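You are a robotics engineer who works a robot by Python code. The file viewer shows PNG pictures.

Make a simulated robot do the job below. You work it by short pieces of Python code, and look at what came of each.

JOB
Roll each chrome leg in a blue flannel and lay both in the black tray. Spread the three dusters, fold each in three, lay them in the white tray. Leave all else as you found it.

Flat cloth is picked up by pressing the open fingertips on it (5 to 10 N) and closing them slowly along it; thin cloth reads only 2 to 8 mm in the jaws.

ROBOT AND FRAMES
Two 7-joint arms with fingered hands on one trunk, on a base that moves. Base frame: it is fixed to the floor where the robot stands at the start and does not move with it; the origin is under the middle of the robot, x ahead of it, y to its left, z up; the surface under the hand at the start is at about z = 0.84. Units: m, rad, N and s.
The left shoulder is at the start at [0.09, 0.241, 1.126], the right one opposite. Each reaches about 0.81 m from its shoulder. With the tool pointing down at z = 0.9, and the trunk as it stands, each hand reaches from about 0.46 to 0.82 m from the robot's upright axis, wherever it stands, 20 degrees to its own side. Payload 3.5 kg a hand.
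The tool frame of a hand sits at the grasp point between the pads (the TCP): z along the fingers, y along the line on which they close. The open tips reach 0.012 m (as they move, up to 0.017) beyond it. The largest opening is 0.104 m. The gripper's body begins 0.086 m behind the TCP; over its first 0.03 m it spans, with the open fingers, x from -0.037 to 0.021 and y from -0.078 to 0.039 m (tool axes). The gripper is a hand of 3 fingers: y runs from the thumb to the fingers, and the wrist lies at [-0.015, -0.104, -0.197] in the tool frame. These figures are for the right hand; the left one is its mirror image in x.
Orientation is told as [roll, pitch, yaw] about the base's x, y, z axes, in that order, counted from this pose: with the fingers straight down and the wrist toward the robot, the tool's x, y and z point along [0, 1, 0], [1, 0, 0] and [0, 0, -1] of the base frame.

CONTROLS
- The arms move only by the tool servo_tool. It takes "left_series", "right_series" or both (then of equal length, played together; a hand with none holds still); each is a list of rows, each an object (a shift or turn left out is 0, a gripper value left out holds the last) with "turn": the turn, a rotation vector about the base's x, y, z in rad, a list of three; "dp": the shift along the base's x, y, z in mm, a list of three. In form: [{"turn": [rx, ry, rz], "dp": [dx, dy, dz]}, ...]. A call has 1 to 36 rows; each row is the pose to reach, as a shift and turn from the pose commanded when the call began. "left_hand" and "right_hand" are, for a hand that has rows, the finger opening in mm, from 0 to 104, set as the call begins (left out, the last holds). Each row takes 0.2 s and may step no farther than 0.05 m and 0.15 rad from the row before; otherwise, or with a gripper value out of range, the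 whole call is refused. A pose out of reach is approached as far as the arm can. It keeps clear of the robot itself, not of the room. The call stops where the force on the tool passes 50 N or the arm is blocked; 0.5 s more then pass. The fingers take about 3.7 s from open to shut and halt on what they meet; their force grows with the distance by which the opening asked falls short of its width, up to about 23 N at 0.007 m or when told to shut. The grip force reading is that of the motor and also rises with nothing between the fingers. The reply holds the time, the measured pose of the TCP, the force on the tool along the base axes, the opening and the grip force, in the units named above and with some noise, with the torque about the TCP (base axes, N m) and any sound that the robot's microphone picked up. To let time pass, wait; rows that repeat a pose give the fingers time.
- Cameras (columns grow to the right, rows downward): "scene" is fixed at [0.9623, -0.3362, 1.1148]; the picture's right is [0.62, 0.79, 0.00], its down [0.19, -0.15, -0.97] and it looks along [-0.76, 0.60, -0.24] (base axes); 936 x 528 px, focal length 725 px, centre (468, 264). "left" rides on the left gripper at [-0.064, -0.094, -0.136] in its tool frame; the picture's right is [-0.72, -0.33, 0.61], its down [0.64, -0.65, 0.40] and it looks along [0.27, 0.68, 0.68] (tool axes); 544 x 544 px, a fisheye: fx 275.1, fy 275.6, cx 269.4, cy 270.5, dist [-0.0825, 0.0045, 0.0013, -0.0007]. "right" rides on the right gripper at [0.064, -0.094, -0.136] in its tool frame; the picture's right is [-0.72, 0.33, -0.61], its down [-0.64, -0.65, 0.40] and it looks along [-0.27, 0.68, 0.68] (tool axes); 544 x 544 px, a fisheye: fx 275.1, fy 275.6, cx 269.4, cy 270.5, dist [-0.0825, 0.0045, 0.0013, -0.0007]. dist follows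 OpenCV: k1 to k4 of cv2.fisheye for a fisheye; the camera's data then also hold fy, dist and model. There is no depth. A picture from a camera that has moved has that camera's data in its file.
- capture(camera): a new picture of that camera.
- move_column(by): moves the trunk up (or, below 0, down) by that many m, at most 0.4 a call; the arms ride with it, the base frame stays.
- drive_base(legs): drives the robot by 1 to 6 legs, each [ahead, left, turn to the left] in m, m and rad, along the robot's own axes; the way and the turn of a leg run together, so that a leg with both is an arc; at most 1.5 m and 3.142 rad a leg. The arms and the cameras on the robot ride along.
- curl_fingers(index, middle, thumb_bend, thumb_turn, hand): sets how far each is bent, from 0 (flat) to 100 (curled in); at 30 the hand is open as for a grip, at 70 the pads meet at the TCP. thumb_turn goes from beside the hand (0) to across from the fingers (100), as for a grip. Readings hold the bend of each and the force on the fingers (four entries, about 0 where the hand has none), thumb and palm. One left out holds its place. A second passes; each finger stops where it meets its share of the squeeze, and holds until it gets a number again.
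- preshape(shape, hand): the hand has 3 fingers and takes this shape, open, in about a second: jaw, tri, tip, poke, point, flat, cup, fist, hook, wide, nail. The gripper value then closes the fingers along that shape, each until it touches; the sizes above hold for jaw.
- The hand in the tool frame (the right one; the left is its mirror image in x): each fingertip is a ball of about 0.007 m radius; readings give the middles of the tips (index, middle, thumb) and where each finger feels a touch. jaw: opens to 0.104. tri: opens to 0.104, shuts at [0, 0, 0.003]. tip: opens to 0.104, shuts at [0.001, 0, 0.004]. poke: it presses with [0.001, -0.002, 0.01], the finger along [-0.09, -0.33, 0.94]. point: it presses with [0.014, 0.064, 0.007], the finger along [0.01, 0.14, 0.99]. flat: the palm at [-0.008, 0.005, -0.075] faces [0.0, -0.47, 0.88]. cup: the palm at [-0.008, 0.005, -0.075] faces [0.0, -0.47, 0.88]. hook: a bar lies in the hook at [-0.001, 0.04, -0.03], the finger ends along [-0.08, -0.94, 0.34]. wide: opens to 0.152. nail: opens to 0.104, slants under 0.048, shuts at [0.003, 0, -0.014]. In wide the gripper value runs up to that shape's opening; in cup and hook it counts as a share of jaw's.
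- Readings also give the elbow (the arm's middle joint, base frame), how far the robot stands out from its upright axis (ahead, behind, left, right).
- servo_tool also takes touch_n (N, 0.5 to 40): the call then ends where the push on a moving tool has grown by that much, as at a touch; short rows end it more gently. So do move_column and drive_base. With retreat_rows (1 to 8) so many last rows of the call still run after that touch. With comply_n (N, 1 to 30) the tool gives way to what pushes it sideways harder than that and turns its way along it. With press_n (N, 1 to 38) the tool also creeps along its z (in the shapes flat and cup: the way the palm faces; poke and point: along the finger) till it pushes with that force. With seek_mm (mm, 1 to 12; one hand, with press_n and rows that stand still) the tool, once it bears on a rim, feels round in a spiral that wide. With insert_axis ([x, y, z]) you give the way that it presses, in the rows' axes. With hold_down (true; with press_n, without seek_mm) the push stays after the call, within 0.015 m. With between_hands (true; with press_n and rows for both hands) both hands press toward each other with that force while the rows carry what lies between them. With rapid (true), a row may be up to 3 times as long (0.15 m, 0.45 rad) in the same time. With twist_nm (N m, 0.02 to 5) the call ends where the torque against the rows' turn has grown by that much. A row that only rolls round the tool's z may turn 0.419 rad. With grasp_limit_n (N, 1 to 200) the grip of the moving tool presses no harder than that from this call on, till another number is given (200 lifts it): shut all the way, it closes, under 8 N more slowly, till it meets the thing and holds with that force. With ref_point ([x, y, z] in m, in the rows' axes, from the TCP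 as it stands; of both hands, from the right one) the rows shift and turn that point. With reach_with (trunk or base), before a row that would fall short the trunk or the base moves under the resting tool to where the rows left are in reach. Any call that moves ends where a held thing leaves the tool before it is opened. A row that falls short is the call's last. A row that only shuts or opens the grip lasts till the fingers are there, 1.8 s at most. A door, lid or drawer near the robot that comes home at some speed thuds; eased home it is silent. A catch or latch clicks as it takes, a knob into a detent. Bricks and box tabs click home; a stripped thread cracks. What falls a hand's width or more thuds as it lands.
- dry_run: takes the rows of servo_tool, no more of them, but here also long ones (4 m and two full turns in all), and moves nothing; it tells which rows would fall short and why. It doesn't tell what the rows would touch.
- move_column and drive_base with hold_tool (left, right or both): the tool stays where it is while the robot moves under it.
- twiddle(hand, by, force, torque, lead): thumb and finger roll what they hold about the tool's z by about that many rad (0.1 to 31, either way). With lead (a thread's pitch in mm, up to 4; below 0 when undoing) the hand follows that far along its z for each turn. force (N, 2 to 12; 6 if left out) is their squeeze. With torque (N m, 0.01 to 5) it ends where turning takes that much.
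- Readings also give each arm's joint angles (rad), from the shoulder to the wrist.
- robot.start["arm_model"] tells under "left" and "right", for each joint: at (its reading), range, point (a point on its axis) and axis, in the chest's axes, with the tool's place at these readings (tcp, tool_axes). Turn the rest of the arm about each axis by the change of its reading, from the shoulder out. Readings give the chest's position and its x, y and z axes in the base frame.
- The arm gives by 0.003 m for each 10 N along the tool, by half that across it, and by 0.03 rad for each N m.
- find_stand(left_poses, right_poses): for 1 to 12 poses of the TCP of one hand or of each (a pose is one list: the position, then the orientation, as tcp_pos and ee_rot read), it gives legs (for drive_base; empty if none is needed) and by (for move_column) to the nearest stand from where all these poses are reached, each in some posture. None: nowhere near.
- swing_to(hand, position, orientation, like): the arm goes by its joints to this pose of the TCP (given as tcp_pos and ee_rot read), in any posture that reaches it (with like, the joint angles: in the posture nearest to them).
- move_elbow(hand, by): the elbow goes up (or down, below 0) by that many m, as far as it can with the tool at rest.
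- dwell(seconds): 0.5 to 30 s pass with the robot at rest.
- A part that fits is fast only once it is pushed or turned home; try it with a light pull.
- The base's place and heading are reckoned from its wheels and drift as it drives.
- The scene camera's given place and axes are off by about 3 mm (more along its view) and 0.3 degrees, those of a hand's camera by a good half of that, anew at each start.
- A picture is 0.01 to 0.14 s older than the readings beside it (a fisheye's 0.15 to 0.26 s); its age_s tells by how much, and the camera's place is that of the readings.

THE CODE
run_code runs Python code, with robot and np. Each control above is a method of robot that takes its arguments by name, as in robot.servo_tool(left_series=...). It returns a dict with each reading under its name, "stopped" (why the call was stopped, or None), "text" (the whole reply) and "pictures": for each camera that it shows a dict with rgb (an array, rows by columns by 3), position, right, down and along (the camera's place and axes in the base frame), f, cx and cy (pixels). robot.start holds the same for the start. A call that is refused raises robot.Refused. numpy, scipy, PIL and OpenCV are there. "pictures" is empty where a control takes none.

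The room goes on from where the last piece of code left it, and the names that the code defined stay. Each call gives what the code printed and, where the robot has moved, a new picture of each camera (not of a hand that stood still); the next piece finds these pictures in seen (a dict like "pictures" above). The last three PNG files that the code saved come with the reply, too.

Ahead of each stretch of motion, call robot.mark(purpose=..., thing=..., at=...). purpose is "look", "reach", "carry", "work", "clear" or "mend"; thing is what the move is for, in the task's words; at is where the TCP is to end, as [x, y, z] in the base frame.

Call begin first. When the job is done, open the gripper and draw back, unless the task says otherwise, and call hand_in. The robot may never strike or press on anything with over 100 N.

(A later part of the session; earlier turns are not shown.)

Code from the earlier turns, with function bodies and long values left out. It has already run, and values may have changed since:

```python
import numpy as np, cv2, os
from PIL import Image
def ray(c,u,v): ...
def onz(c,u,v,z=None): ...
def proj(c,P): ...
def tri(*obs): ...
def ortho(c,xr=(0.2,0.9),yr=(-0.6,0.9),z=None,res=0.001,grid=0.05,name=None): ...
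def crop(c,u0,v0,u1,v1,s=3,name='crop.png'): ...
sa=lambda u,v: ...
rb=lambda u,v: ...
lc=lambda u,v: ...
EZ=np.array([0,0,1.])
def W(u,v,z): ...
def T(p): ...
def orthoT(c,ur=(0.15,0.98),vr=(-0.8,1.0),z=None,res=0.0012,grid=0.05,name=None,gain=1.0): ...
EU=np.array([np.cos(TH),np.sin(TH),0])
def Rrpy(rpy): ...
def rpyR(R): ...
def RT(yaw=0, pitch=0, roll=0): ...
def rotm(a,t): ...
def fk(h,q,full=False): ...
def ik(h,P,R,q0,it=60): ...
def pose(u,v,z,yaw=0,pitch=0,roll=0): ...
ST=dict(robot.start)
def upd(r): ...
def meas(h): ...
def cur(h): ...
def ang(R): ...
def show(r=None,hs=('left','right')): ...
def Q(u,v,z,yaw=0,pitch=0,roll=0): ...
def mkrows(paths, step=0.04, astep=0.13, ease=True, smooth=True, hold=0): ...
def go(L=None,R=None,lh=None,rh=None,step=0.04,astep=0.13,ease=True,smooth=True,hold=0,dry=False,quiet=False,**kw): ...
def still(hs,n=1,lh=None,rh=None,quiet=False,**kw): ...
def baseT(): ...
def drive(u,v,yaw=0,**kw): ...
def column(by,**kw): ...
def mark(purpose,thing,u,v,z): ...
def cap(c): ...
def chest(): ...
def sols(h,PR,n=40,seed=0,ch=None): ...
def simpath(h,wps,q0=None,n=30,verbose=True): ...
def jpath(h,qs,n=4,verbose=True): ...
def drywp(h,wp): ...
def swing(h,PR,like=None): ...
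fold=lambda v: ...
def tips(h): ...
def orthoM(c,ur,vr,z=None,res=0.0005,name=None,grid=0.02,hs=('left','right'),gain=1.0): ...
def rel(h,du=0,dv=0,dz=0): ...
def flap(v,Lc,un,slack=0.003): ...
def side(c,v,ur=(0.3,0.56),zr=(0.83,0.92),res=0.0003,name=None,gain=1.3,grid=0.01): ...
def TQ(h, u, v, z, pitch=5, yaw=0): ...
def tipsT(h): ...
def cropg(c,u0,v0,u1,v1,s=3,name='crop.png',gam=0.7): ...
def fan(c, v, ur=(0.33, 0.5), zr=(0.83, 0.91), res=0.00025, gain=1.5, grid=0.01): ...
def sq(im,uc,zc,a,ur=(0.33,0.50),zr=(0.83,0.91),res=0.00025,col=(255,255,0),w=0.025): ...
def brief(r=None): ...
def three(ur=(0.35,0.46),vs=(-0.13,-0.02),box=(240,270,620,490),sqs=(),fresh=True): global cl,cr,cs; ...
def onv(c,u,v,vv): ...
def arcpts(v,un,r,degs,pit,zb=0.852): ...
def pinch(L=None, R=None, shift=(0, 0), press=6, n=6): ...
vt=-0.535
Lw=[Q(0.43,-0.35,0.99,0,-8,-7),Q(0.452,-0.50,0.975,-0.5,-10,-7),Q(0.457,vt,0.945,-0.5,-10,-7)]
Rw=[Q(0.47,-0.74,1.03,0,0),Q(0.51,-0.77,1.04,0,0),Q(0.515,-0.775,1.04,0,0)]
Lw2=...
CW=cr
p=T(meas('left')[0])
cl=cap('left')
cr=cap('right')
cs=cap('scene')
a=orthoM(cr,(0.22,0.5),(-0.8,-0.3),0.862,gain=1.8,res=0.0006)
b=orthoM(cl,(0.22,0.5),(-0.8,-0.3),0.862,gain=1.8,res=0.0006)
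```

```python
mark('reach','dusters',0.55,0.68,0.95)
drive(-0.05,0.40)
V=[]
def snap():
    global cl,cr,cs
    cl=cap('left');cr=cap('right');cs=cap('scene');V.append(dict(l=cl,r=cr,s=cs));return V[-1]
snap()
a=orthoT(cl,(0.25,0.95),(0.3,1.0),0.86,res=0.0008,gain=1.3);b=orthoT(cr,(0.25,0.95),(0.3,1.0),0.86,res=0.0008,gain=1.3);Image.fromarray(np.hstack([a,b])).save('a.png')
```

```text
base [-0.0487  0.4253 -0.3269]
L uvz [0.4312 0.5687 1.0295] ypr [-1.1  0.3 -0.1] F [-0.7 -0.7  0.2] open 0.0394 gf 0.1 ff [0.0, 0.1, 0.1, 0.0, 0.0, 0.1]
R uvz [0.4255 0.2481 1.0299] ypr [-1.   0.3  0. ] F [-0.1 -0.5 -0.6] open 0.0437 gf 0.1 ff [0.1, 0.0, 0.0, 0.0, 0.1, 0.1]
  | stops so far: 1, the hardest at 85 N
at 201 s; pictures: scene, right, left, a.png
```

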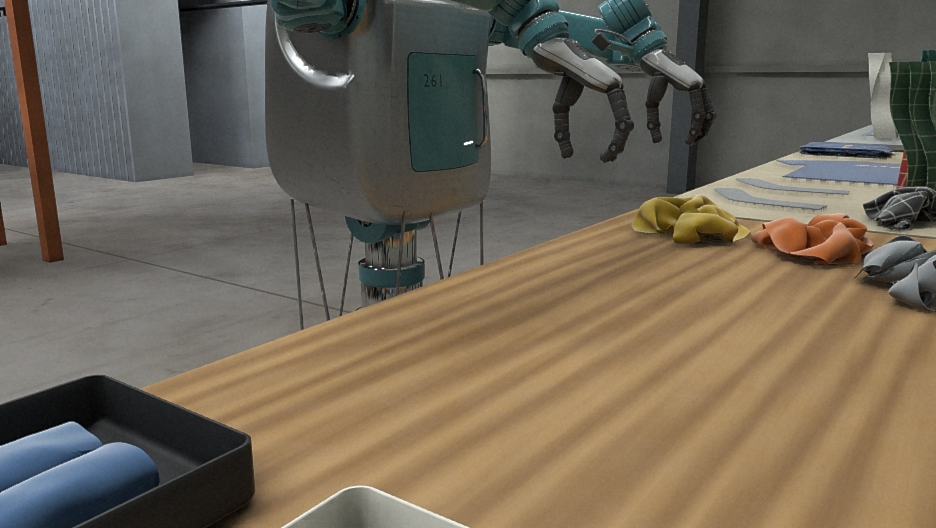

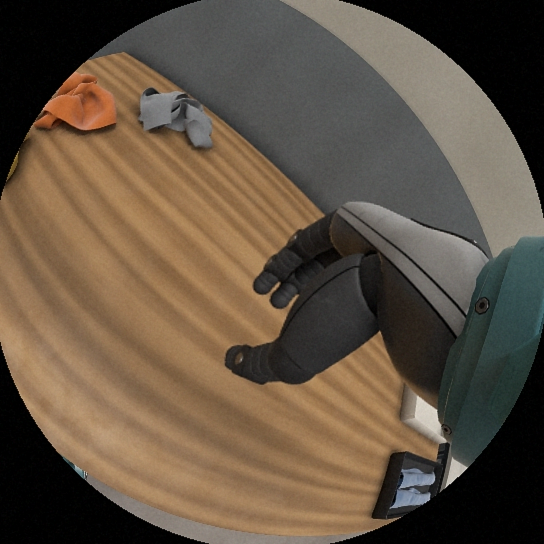

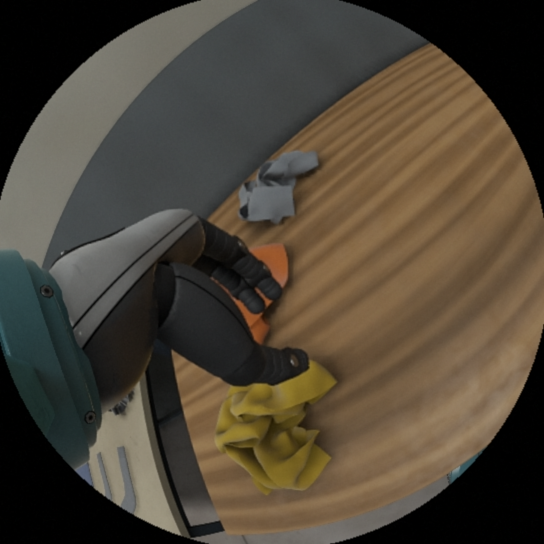

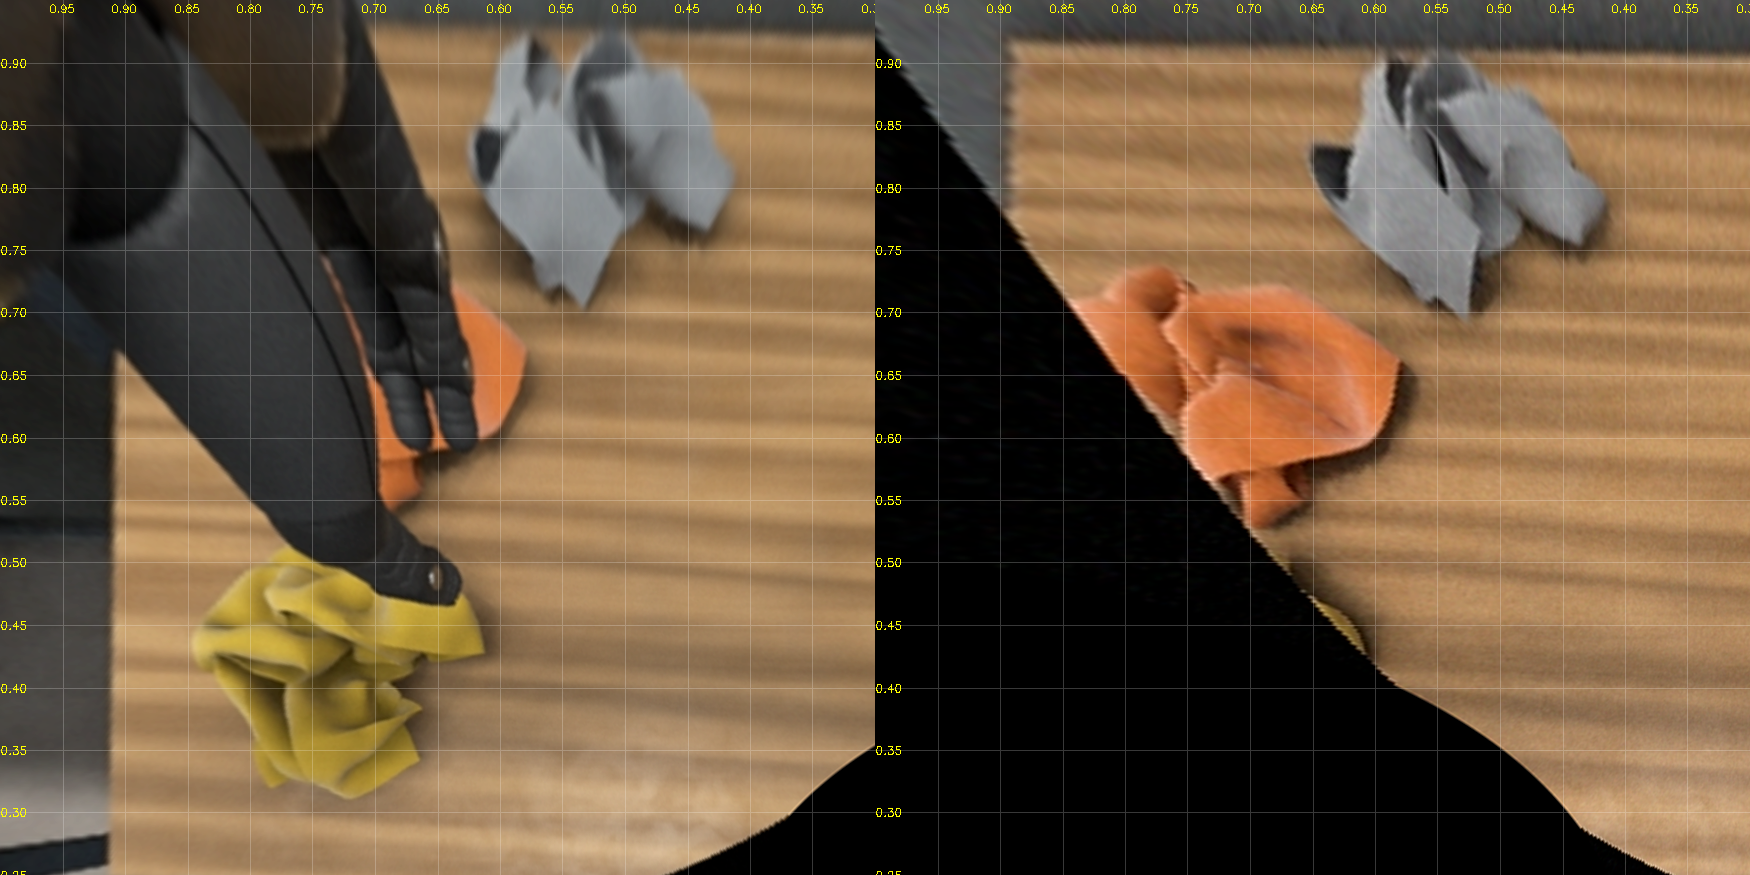

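```python
def persp(c,P,half=0.14,px=800,up=None,name=None,gam=0.85,sharp=0.8):
    # pinhole view from the camera toward point P, half = half width (m) at P; returns image and a virtual camera
    p=np.array(c['position']);a=np.asarray(P)-p;d=np.linalg.norm(a);a/=d
    up=(EZ+0.6*EU*(1 if c.get('model')=='fisheye' else 0)) if up is None else up
    r=np.cross(a,up);r/=np.linalg.norm(r);dn=np.cross(a,r);f=px/2*d/half
    vc=dict(position=p,right=r,down=dn,along=a,f=f,cx=px/2,cy=px/2)
    U,Vv=np.meshgrid(np.arange(px),np.arange(px));D=a+((U-px/2)/f)[...,None]*r+((Vv-px/2)/f)[...,None]*dn
    uv=proj(c,p+D).astype(np.float32);im=cv2.remap(np.ascontiguousarray(c['rgb']),uv[...,0],uv[...,1],cv2.INTER_LANCZOS4).astype(np.float32)
    if sharp:
        s=max(1,f/c['f'])*1.2;im=im+sharp*(im-cv2.GaussianBlur(im,(0,0),s))
    im=(255*(np.clip(im,0,255)/255)**gam).astype(np.uint8);vc['rgb']=im
    if name:Image.fromarray(im).save(name)
    return vc
def tile(vcs,name,cols=None,ticks=100):
    ims=[]
    for v in vcs:
        im=np.ascontiguousarray(v['rgb'].copy())
        for t in range(ticks,im.shape[0],ticks):
            cv2.line(im,(t,0),(t,8),(255,0,0),1);cv2.putText(im,str(t),(t-14,20),0,0.38,(255,0,0),1);cv2.line(im,(0,t),(8,t),(255,0,0),1);cv2.putText(im,str(t),(10,t+4),0,0.38,(255,0,0),1)
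        ims.append(im)
    cols=cols or len(ims)
    while len(ims)%cols:ims.append(ims[0]*0)
    Image.fromarray(np.vstack([np.hstack(ims[i:i+cols]) for i in range(0,len(ims),cols)])).save(name)
Y=W(0.41,0.73,0.86);O=W(0.63,0.69,0.86);G=W(0.80,0.53,0.86)
tile([persp(cl,Y,px=600),persp(cs,W(0.39,0.72,0.86),px=600),persp(cr,O,px=600),persp(cs,W(0.6,0.69,0.86),px=600),persp(cl,G,px=600),persp(cr,G,px=600)],'a.png',3)
```

```text
at 201 s; pictures: a.png
```

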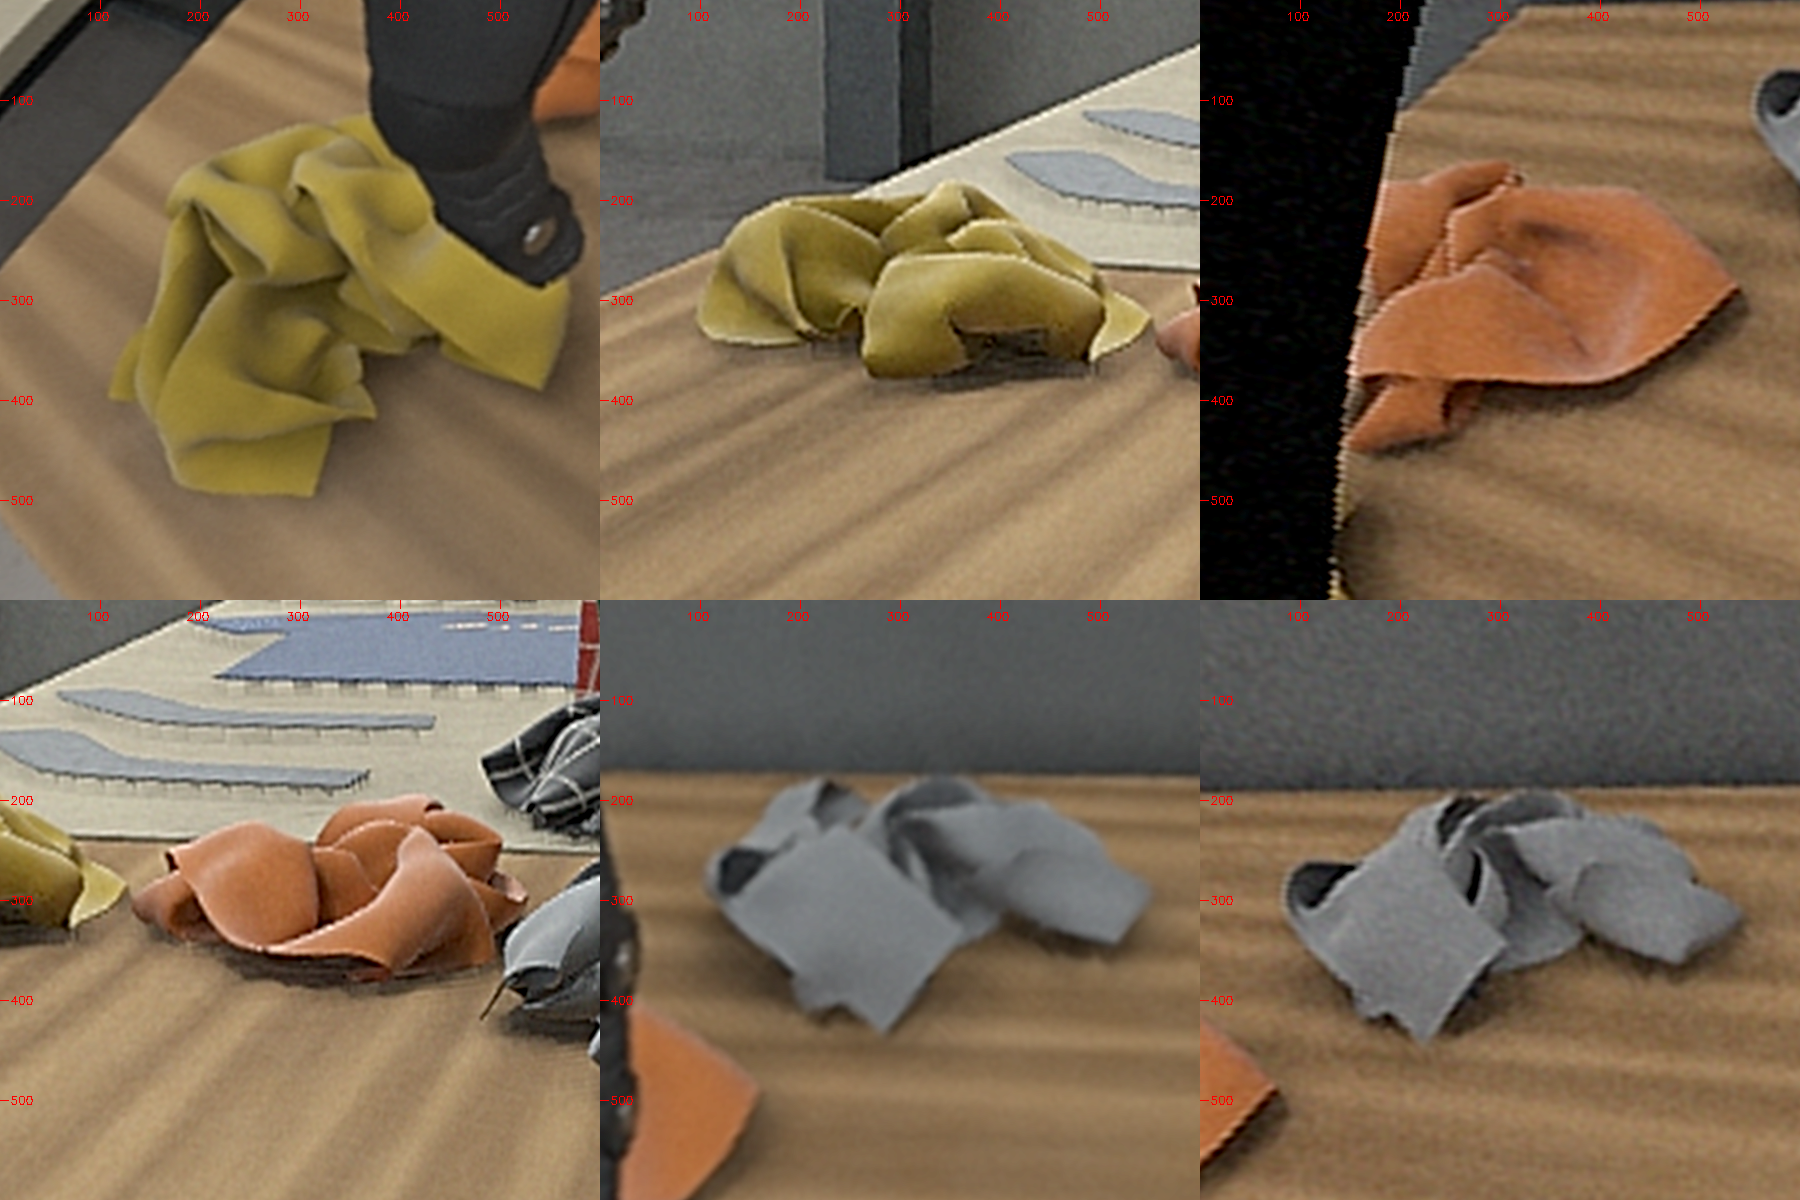

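```python
def onu(c,u,v,uu):
    r=ray(c,u,v);p=np.array(c['position']);return T(p+r*(uu-p@EU)/(r@EU))
b=baseT();print(b,T(ST['chest position']))
for d in(0.10,0.12,0.14,0.16,0.18):
    print(d,onu(cs,410,179,b[0]+d),onu(cs,479,172,b[0]+d),onu(cs,440,214,b[0]+d))
cp,ca=chest()
for ub in(0.0,0.03):
  for yaw,pit,rol in((0,0,0),(0,-10,0),(-45,0,0),(-90,0,-25),(-90,0,25)):
    s=''
    for u in(0.66,0.69,0.72,0.75,0.78):
        PR=Q(u-(ub-b[0]),b[1]+0.13,0.855,yaw,pit,rol)
        q,e=ik('left',ca.T@(PR[0]-cp),ca.T@PR[1],ST['left_joint angles'],100);s+=' %.2f(%.2f)'%(u,q[3]) if e<1e-3 else ' --'
    print(ub,yaw,pit,rol,s)
```

```text
[-0.0487  0.4253 -0.3269] [-0.0126  0.425   1.2407]
0.1 [0.0513 0.3335 0.9591] [0.0513 0.5393 0.9507] [0.0513 0.4155 0.888 ]
0.12 [0.0713 0.3092 0.9632] [0.0713 0.5096 0.9549] [0.0713 0.389  0.8939]
0.14 [0.0913 0.2849 0.9672] [0.0913 0.48   0.9592] [0.0913 0.3626 0.8997]
0.16 [0.1113 0.2606 0.9712] [0.1113 0.4504 0.9635] [0.1113 0.3362 0.9056]
0.18 [0.1313 0.2362 0.9753] [0.1313 0.4207 0.9677] [0.1313 0.3097 0.9115]
0.0 0 0 0  0.66(0.97) 0.69(0.65) -- -- --
0.0 0 -10 0  0.66(1.15) 0.69(0.92) 0.72(0.57) -- --
0.0 -45 0 0  0.66(0.60) -- -- -- --
0.0 -90 0 -25  -- -- -- -- --
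0.0 -90 0 25  0.66(0.64) -- -- -- --
0.03 0 0 0  0.66(1.19) 0.69(0.97) 0.72(0.65) -- --
0.03 0 -10 0  0.66(1.33) 0.69(1.15) 0.72(0.92) 0.75(0.57) --
0.03 -45 0 0  0.66(0.94) 0.69(0.60) -- -- --
0.03 -90 0 -25  -- -- -- -- --
0.03 -90 0 25  0.66(0.96) 0.69(0.64) -- -- --
at 201 s; pictures: none, as the robot has not moved
```

```python
mark('reach','grey duster corner',0.725,0.535,0.855)
drive(0.04,0.41,0)
go(L=[Q(0.66,0.55,0.99),Q(0.715,0.545,0.945)],R=[Q(0.58,0.27,1.02),Q(0.62,0.29,1.0)],lh=44,rh=44,step=0.035,hold=1)
print(ST['left_joint angles'],ST['right_joint angles'])
snap()
va=persp(cl,G,px=800);vb=persp(cr,G,px=800);tile([va,vb],'a.png')
```

```text
base [0.0385 0.4139 0.0741]
L uvz [0.5207 0.5565 1.0291] ypr [-0.7  0.3 -0.2] F [ 0.1 -1.   0.4] open 0.0394 gf 0.1 ff [0.0, 0.0, 0.0, 0.0, 0.0, 0.1]
R uvz [0.5168 0.236  1.0296] ypr [-0.7  0.3  0. ] F [ 0.1 -0.2 -1.3] open 0.0437 gf 0.1 ff [0.0, 0.0, 0.0, 0.1, 0.0, 0.1]
  | stops so far: 1, the hardest at 85 N
L uvz [0.7142 0.5452 0.9454] ypr [-0.3  0.  -0.2] F [-0.3 -0.7  0.7] open 0.043 gf 0.0 ff [0.0, 0.0, 0.0, 0.0, 0.1, 0.0]
R uvz [0.6199 0.29   1.0001] ypr [-0.2  0.2  0.2] F [ 0.8  0.1 -0.6] open 0.0449 gf 0.0 ff [0.0, 0.0, 0.1, 0.0, 0.0, 0.0]
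  | left joints allow a turn about the tool's z of: [0.873, -0.873]
  | right joints allow a turn about the tool's z of: [1.745, -0.698]
  | stops so far: 1, the hardest at 85 N
[1.374, 0.326, -1.34, 1.065, 0.805, -1.072, 0.827] [1.752, 0.531, -1.813, 1.665, -2.155, 1.138, -1.81]
at 205 s; pictures: scene, right, left, a.png
```

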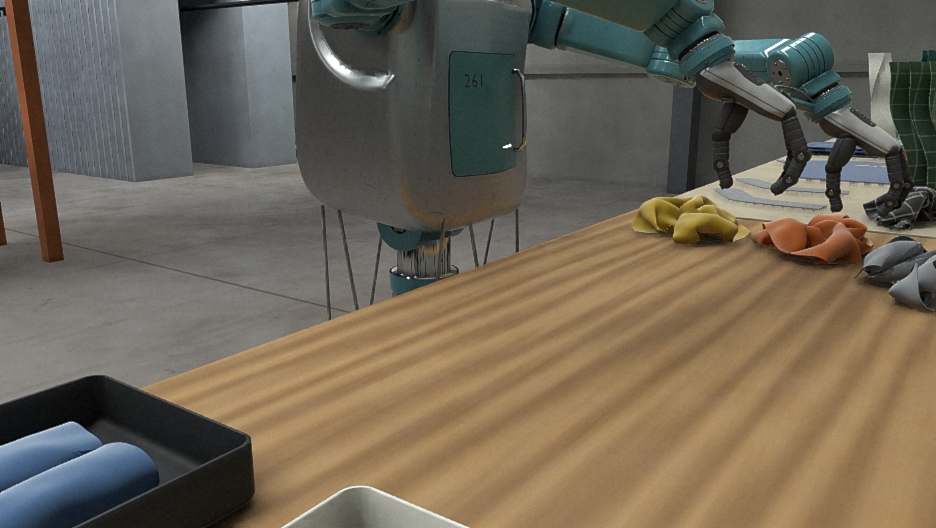

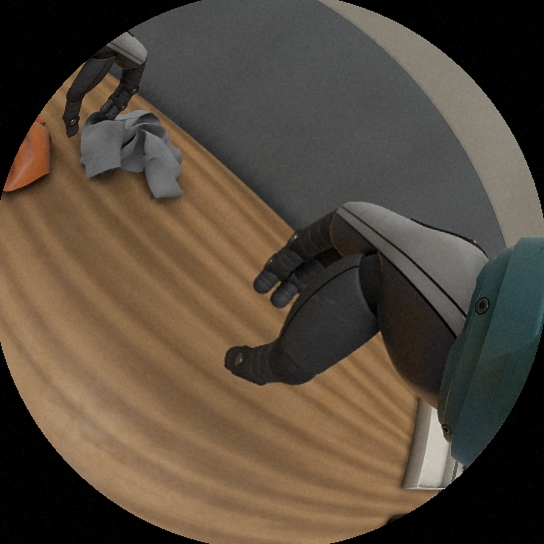

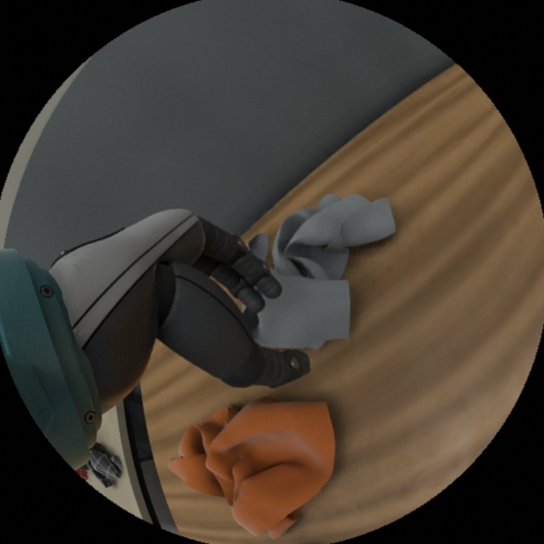

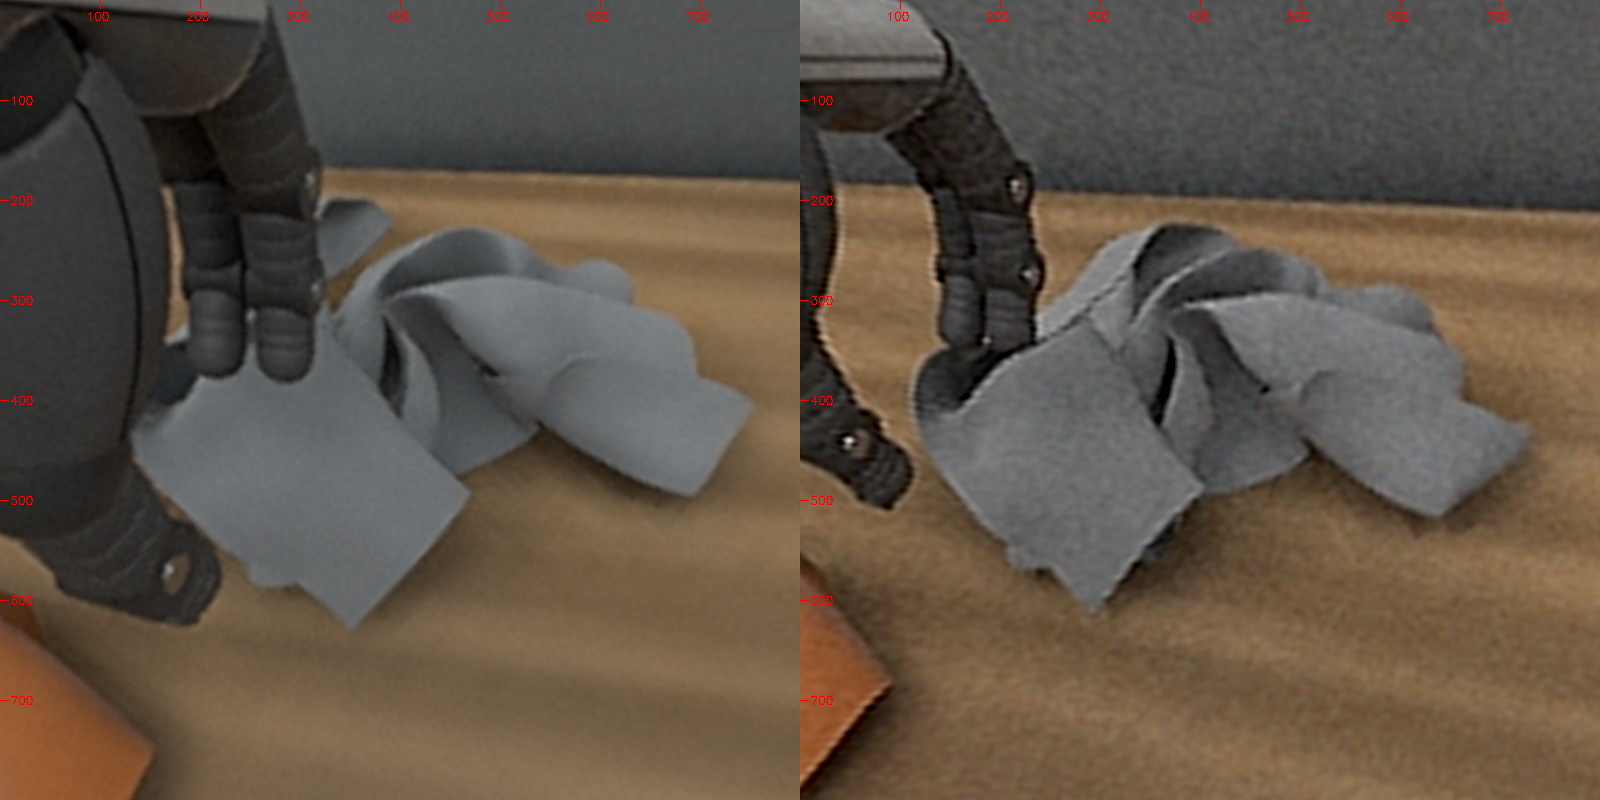

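```python
def t2(va,a,vb,b):
    X,e=tri((va,*a),(vb,*b));return T(X),e
for a,b in[((352,628),(295,613)),((470,493),(403,485)),((300,585),(250,568)),((255,585),(215,566)),((133,435),(120,410)),((540,428),(512,450)),((695,496),(638,517)),((753,403),(730,432))]:print(a,t2(va,a,vb,b))
vs=persp(cs,W(0.75,0.53,0.86),half=0.09,px=800);vo=persp(cl,O,px=800);tile([vs,vo],'a.png')
```

```text
(352, 628) (array([0.7188, 0.5357, 0.8448]), [0.0029, 0.0029])
(470, 493) (array([0.7468, 0.5011, 0.8812]), [0.0029, 0.0029])
(300, 585) (array([0.7257, 0.552 , 0.8554]), [0.0033, 0.0033])
(255, 585) (array([0.7265, 0.5673, 0.8514]), [0.003, 0.003])
(133, 435) (array([0.7478, 0.5989, 0.8975]), [0.0026, 0.0026])
(540, 428) (array([0.7859, 0.4822, 0.8615]), [0.0037, 0.0037])
(695, 496) (array([0.7633, 0.4352, 0.8627]), [0.0034, 0.0034])
(753, 403) (array([0.7987, 0.4152, 0.8662]), [0.0029, 0.0029])
at 205 s; pictures: a.png
```

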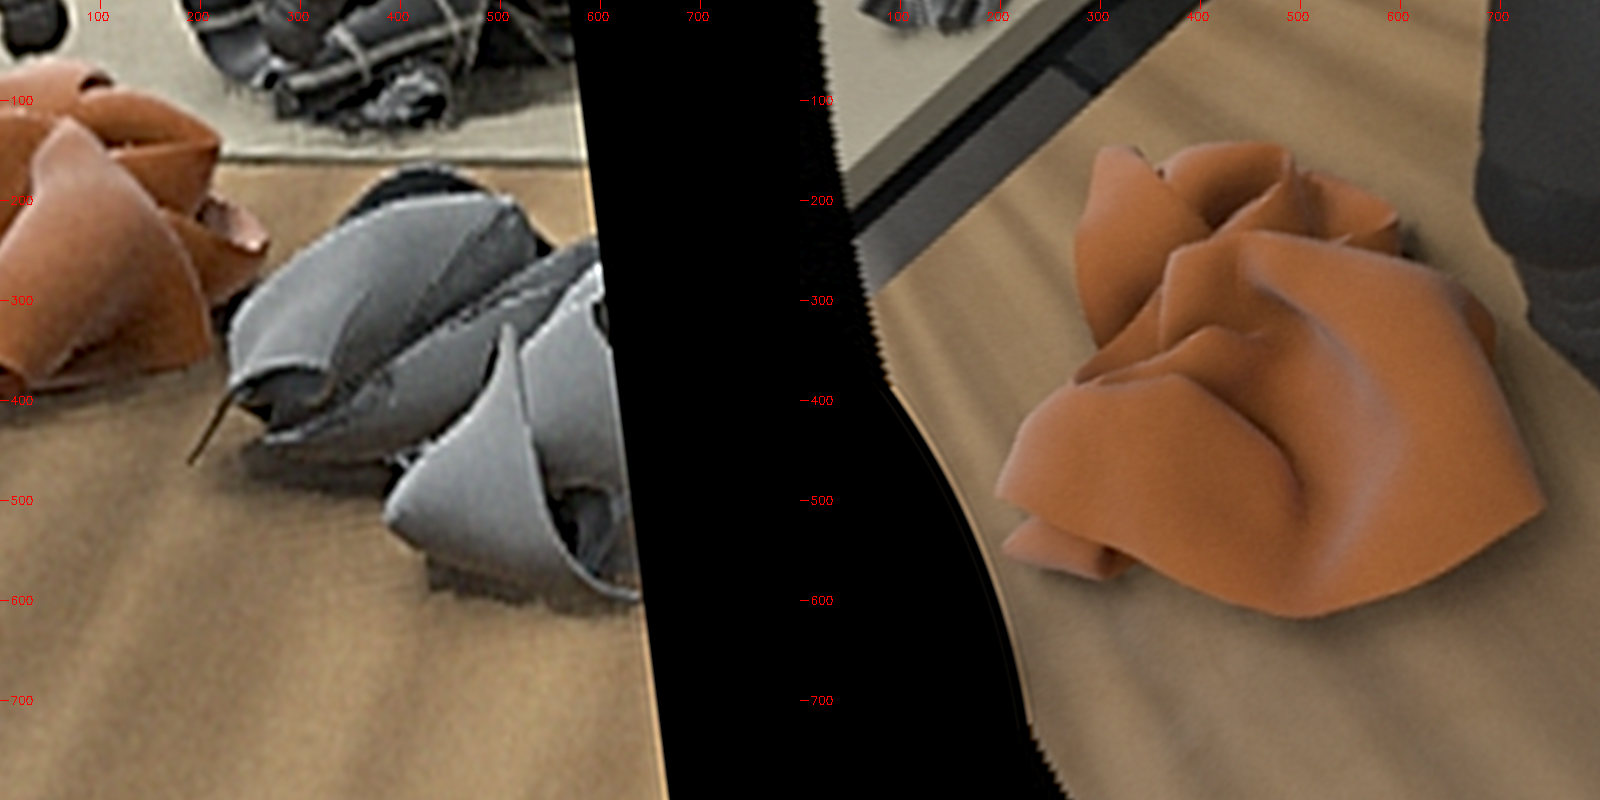

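```python
import time
snap()
Image.fromarray(np.hstack([cl['rgb'],cr['rgb']])).save('a.png')
Image.fromarray(cs['rgb']).resize((1872,1056),Image.LANCZOS).save('b.png')
v1=persp(cl,W(0.76,0.53,0.86),half=0.16,px=800);v2=persp(cr,W(0.76,0.53,0.86),half=0.16,px=800)
tile([v1,v2],'c.png')
show()
```

```text
L uvz [0.7142 0.5452 0.9454] ypr [-0.3  0.  -0.2] F [-0.3 -0.7  0.7] open 0.043 gf 0.0 ff [0.0, 0.0, 0.0, 0.0, 0.1, 0.0]
R uvz [0.6199 0.29   1.0001] ypr [-0.2  0.2  0.2] F [ 0.8  0.1 -0.6] open 0.0449 gf 0.0 ff [0.0, 0.0, 0.1, 0.0, 0.0, 0.0]
at 205 s; pictures: a.png, b.png, c.png
```

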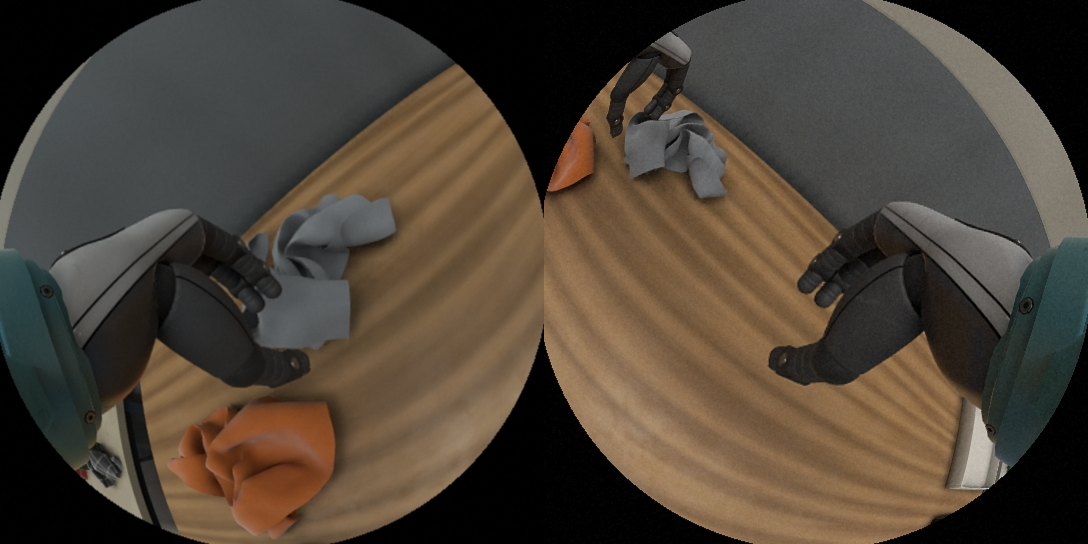

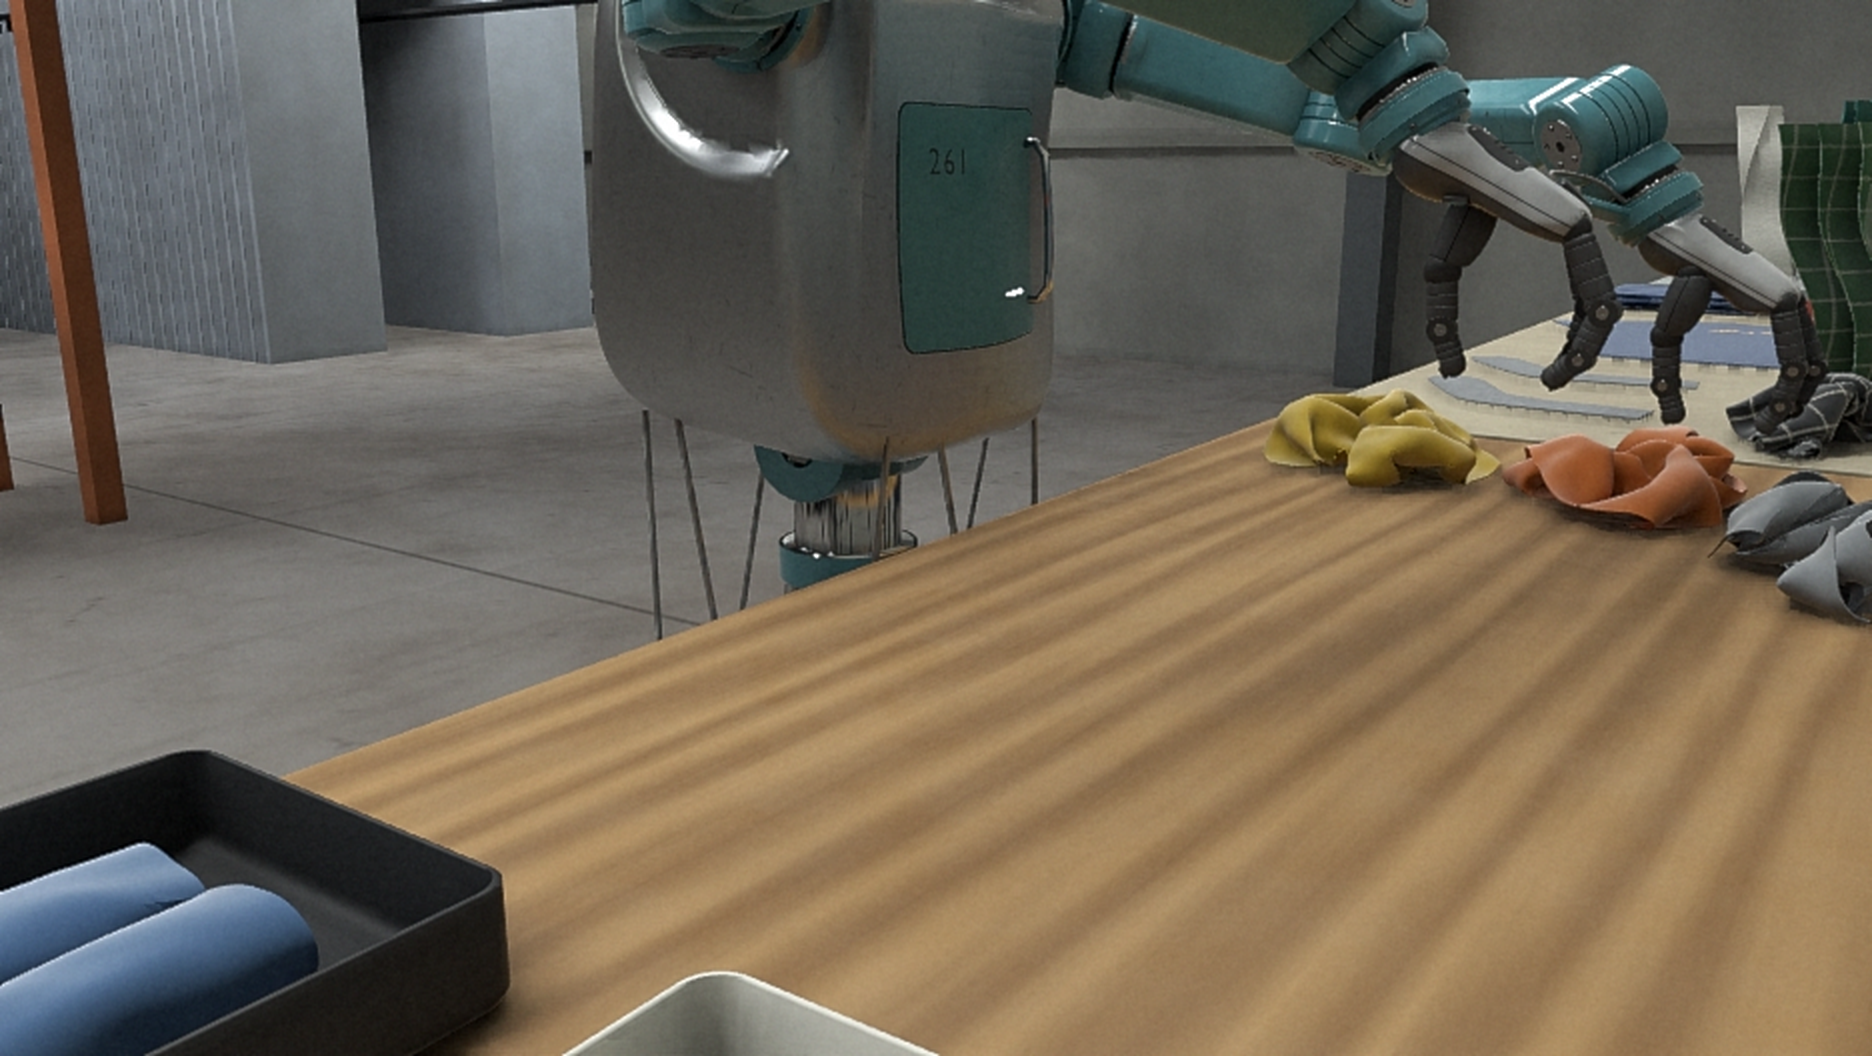

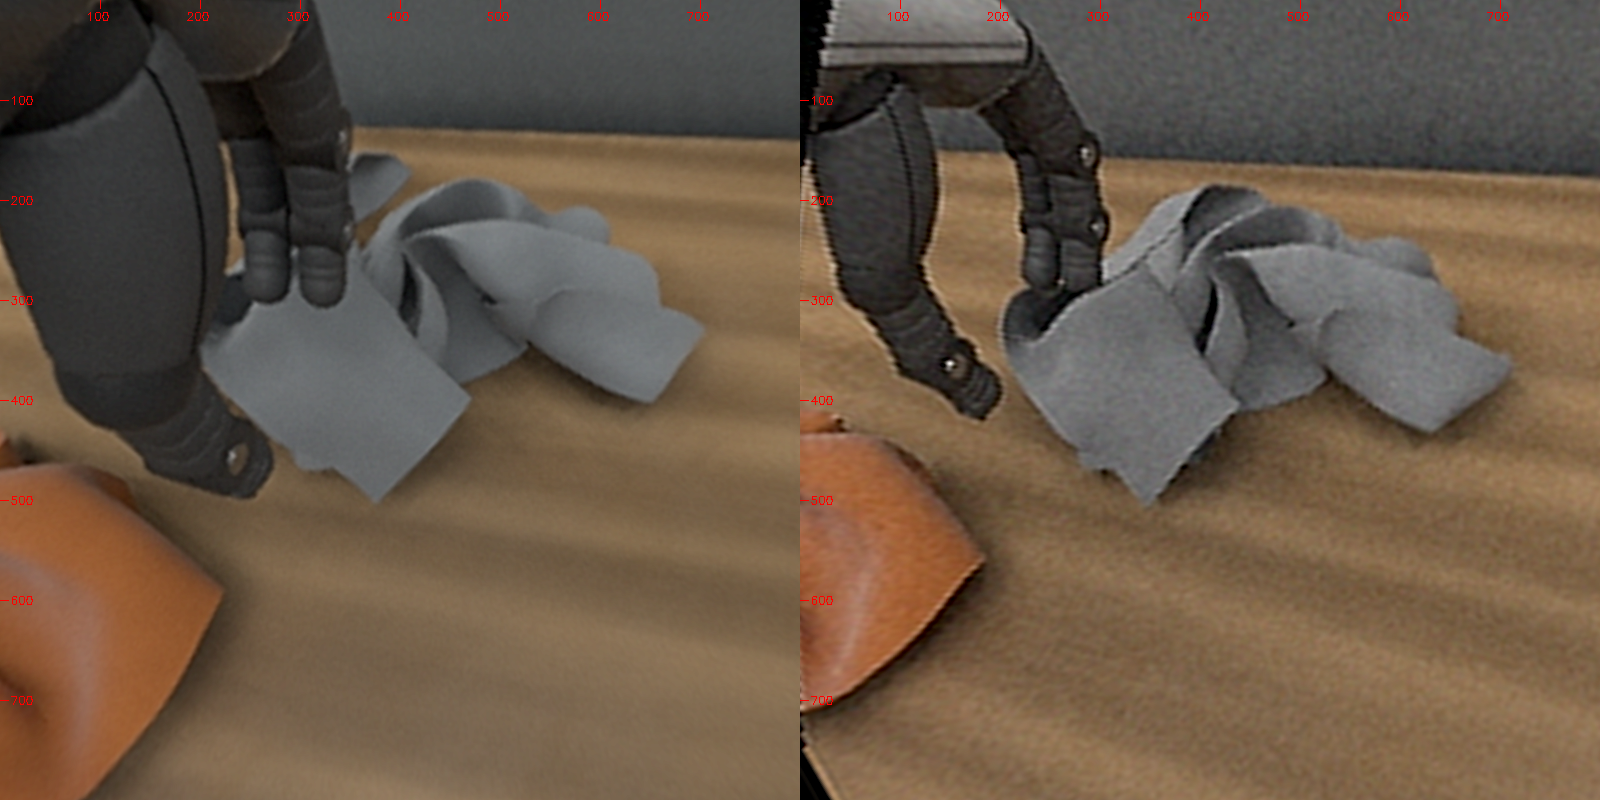

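```python
mark('reach','grey duster corner',0.715,0.531,0.856)
go(L=[Q(0.715,0.532,0.885),Q(0.715,0.531,0.857)],lh=28,step=0.02)
snap()
v1=persp(cl,W(0.73,0.53,0.855),half=0.08,px=800);v2=persp(cr,W(0.73,0.53,0.855),half=0.08,px=800)
tile([v1,v2],'c.png')
print(tipsT('left'))
```

```text
L uvz [0.715  0.5305 0.858 ] ypr [-0.3 -0.1 -0.2] F [-0.7 -0.4  2.2] open 0.0281 gf 0.0 ff [0.0, 0.1, 0.1, 0.1, 0.0, 0.0]
  | left joints allow a turn about the tool's z of: [0.524, -0.524]
  | stops so far: 1, the hardest at 85 N
[[0.7359 0.5239 0.8542]
 [0.7357 0.5413 0.8554]
 [0.694  0.5303 0.8549]]
at 207 s; pictures: scene, left, c.png
```

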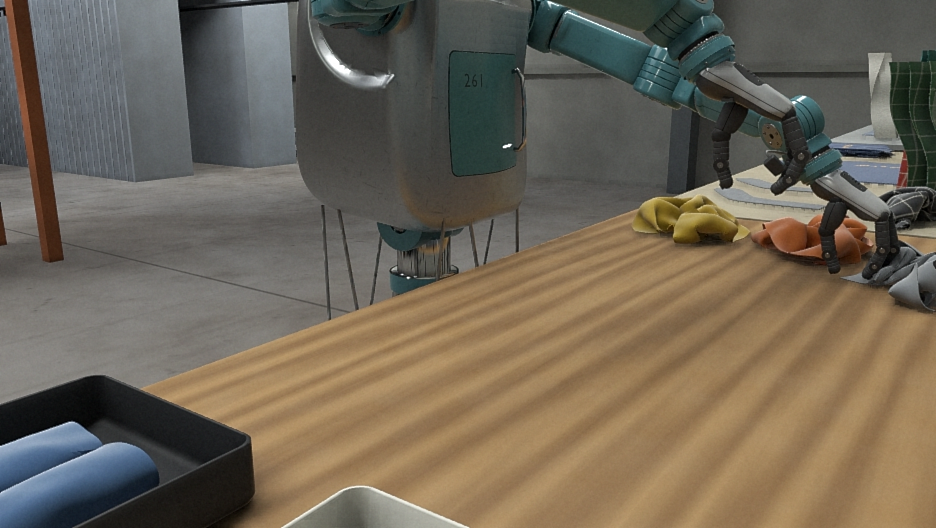

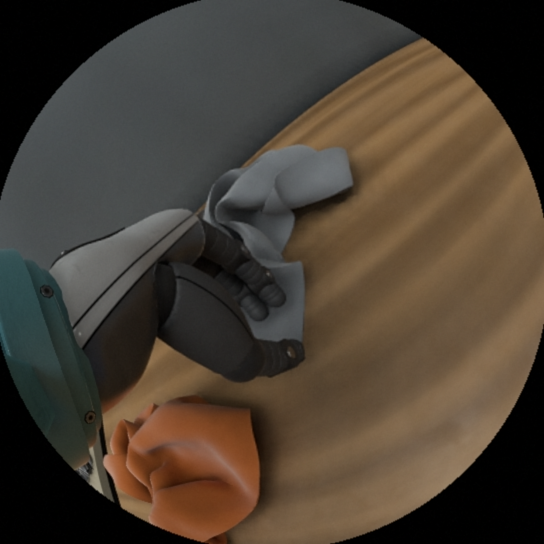

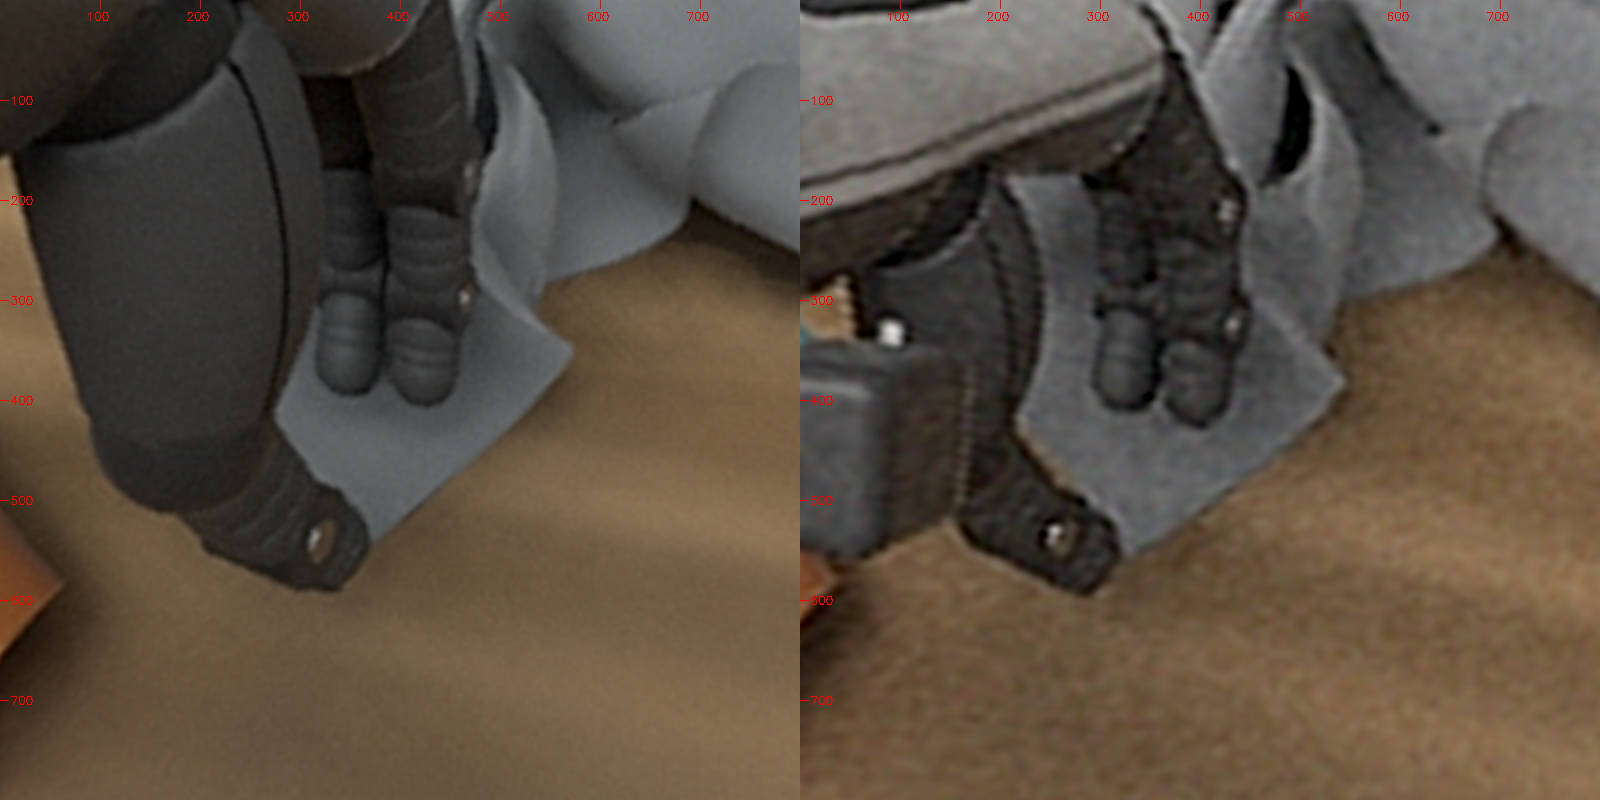

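```python
print(T(onz(v2,330,555,0.846)),T(onz(v1,365,548,0.846)))
mark('reach','grey duster corner',0.719,0.531,0.854)
pinch(L=Q(0.717,0.531,0.856),shift=(0.003,0),press=6)
mark('carry','grey duster',0.70,0.51,0.92)
go(L=[rel('left',-0.002,-0.002,0.02),rel('left',-0.015,-0.015,0.06)],step=0.02)
snap()
v1=persp(cl,W(0.72,0.52,0.89),half=0.11,px=800);v2=persp(cr,W(0.72,0.52,0.89),half=0.11,px=800)
tile([v1,v2],'c.png')
```

```text
[0.6967 0.5324 0.846 ] [0.7008 0.5294 0.846 ]
L uvz [0.7202 0.5307 0.8545] ypr [-0.3 -0.2 -0.3] F [-2.3 -0.7  6.2] open 0.0 gf 23.2 ff [0.1, 0.0, 0.0, 0.1, 0.0, 0.0]
  | left joints allow a turn about the tool's z of: [0.349, -0.524]
  | stops so far: 1, the hardest at 85 N
L uvz [0.7049 0.5164 0.9124] ypr [-0.2 -0.1 -0.2] F [ 0.5 -0.6 -0.2] open 0.0 gf 2.8 ff [0.0, 0.0, 0.0, 0.1, 0.0, 0.1]
  | left joints allow a turn about the tool's z of: [0.873, -0.873]
  | stops so far: 1, the hardest at 85 N
at 213 s; pictures: scene, left, c.png
```

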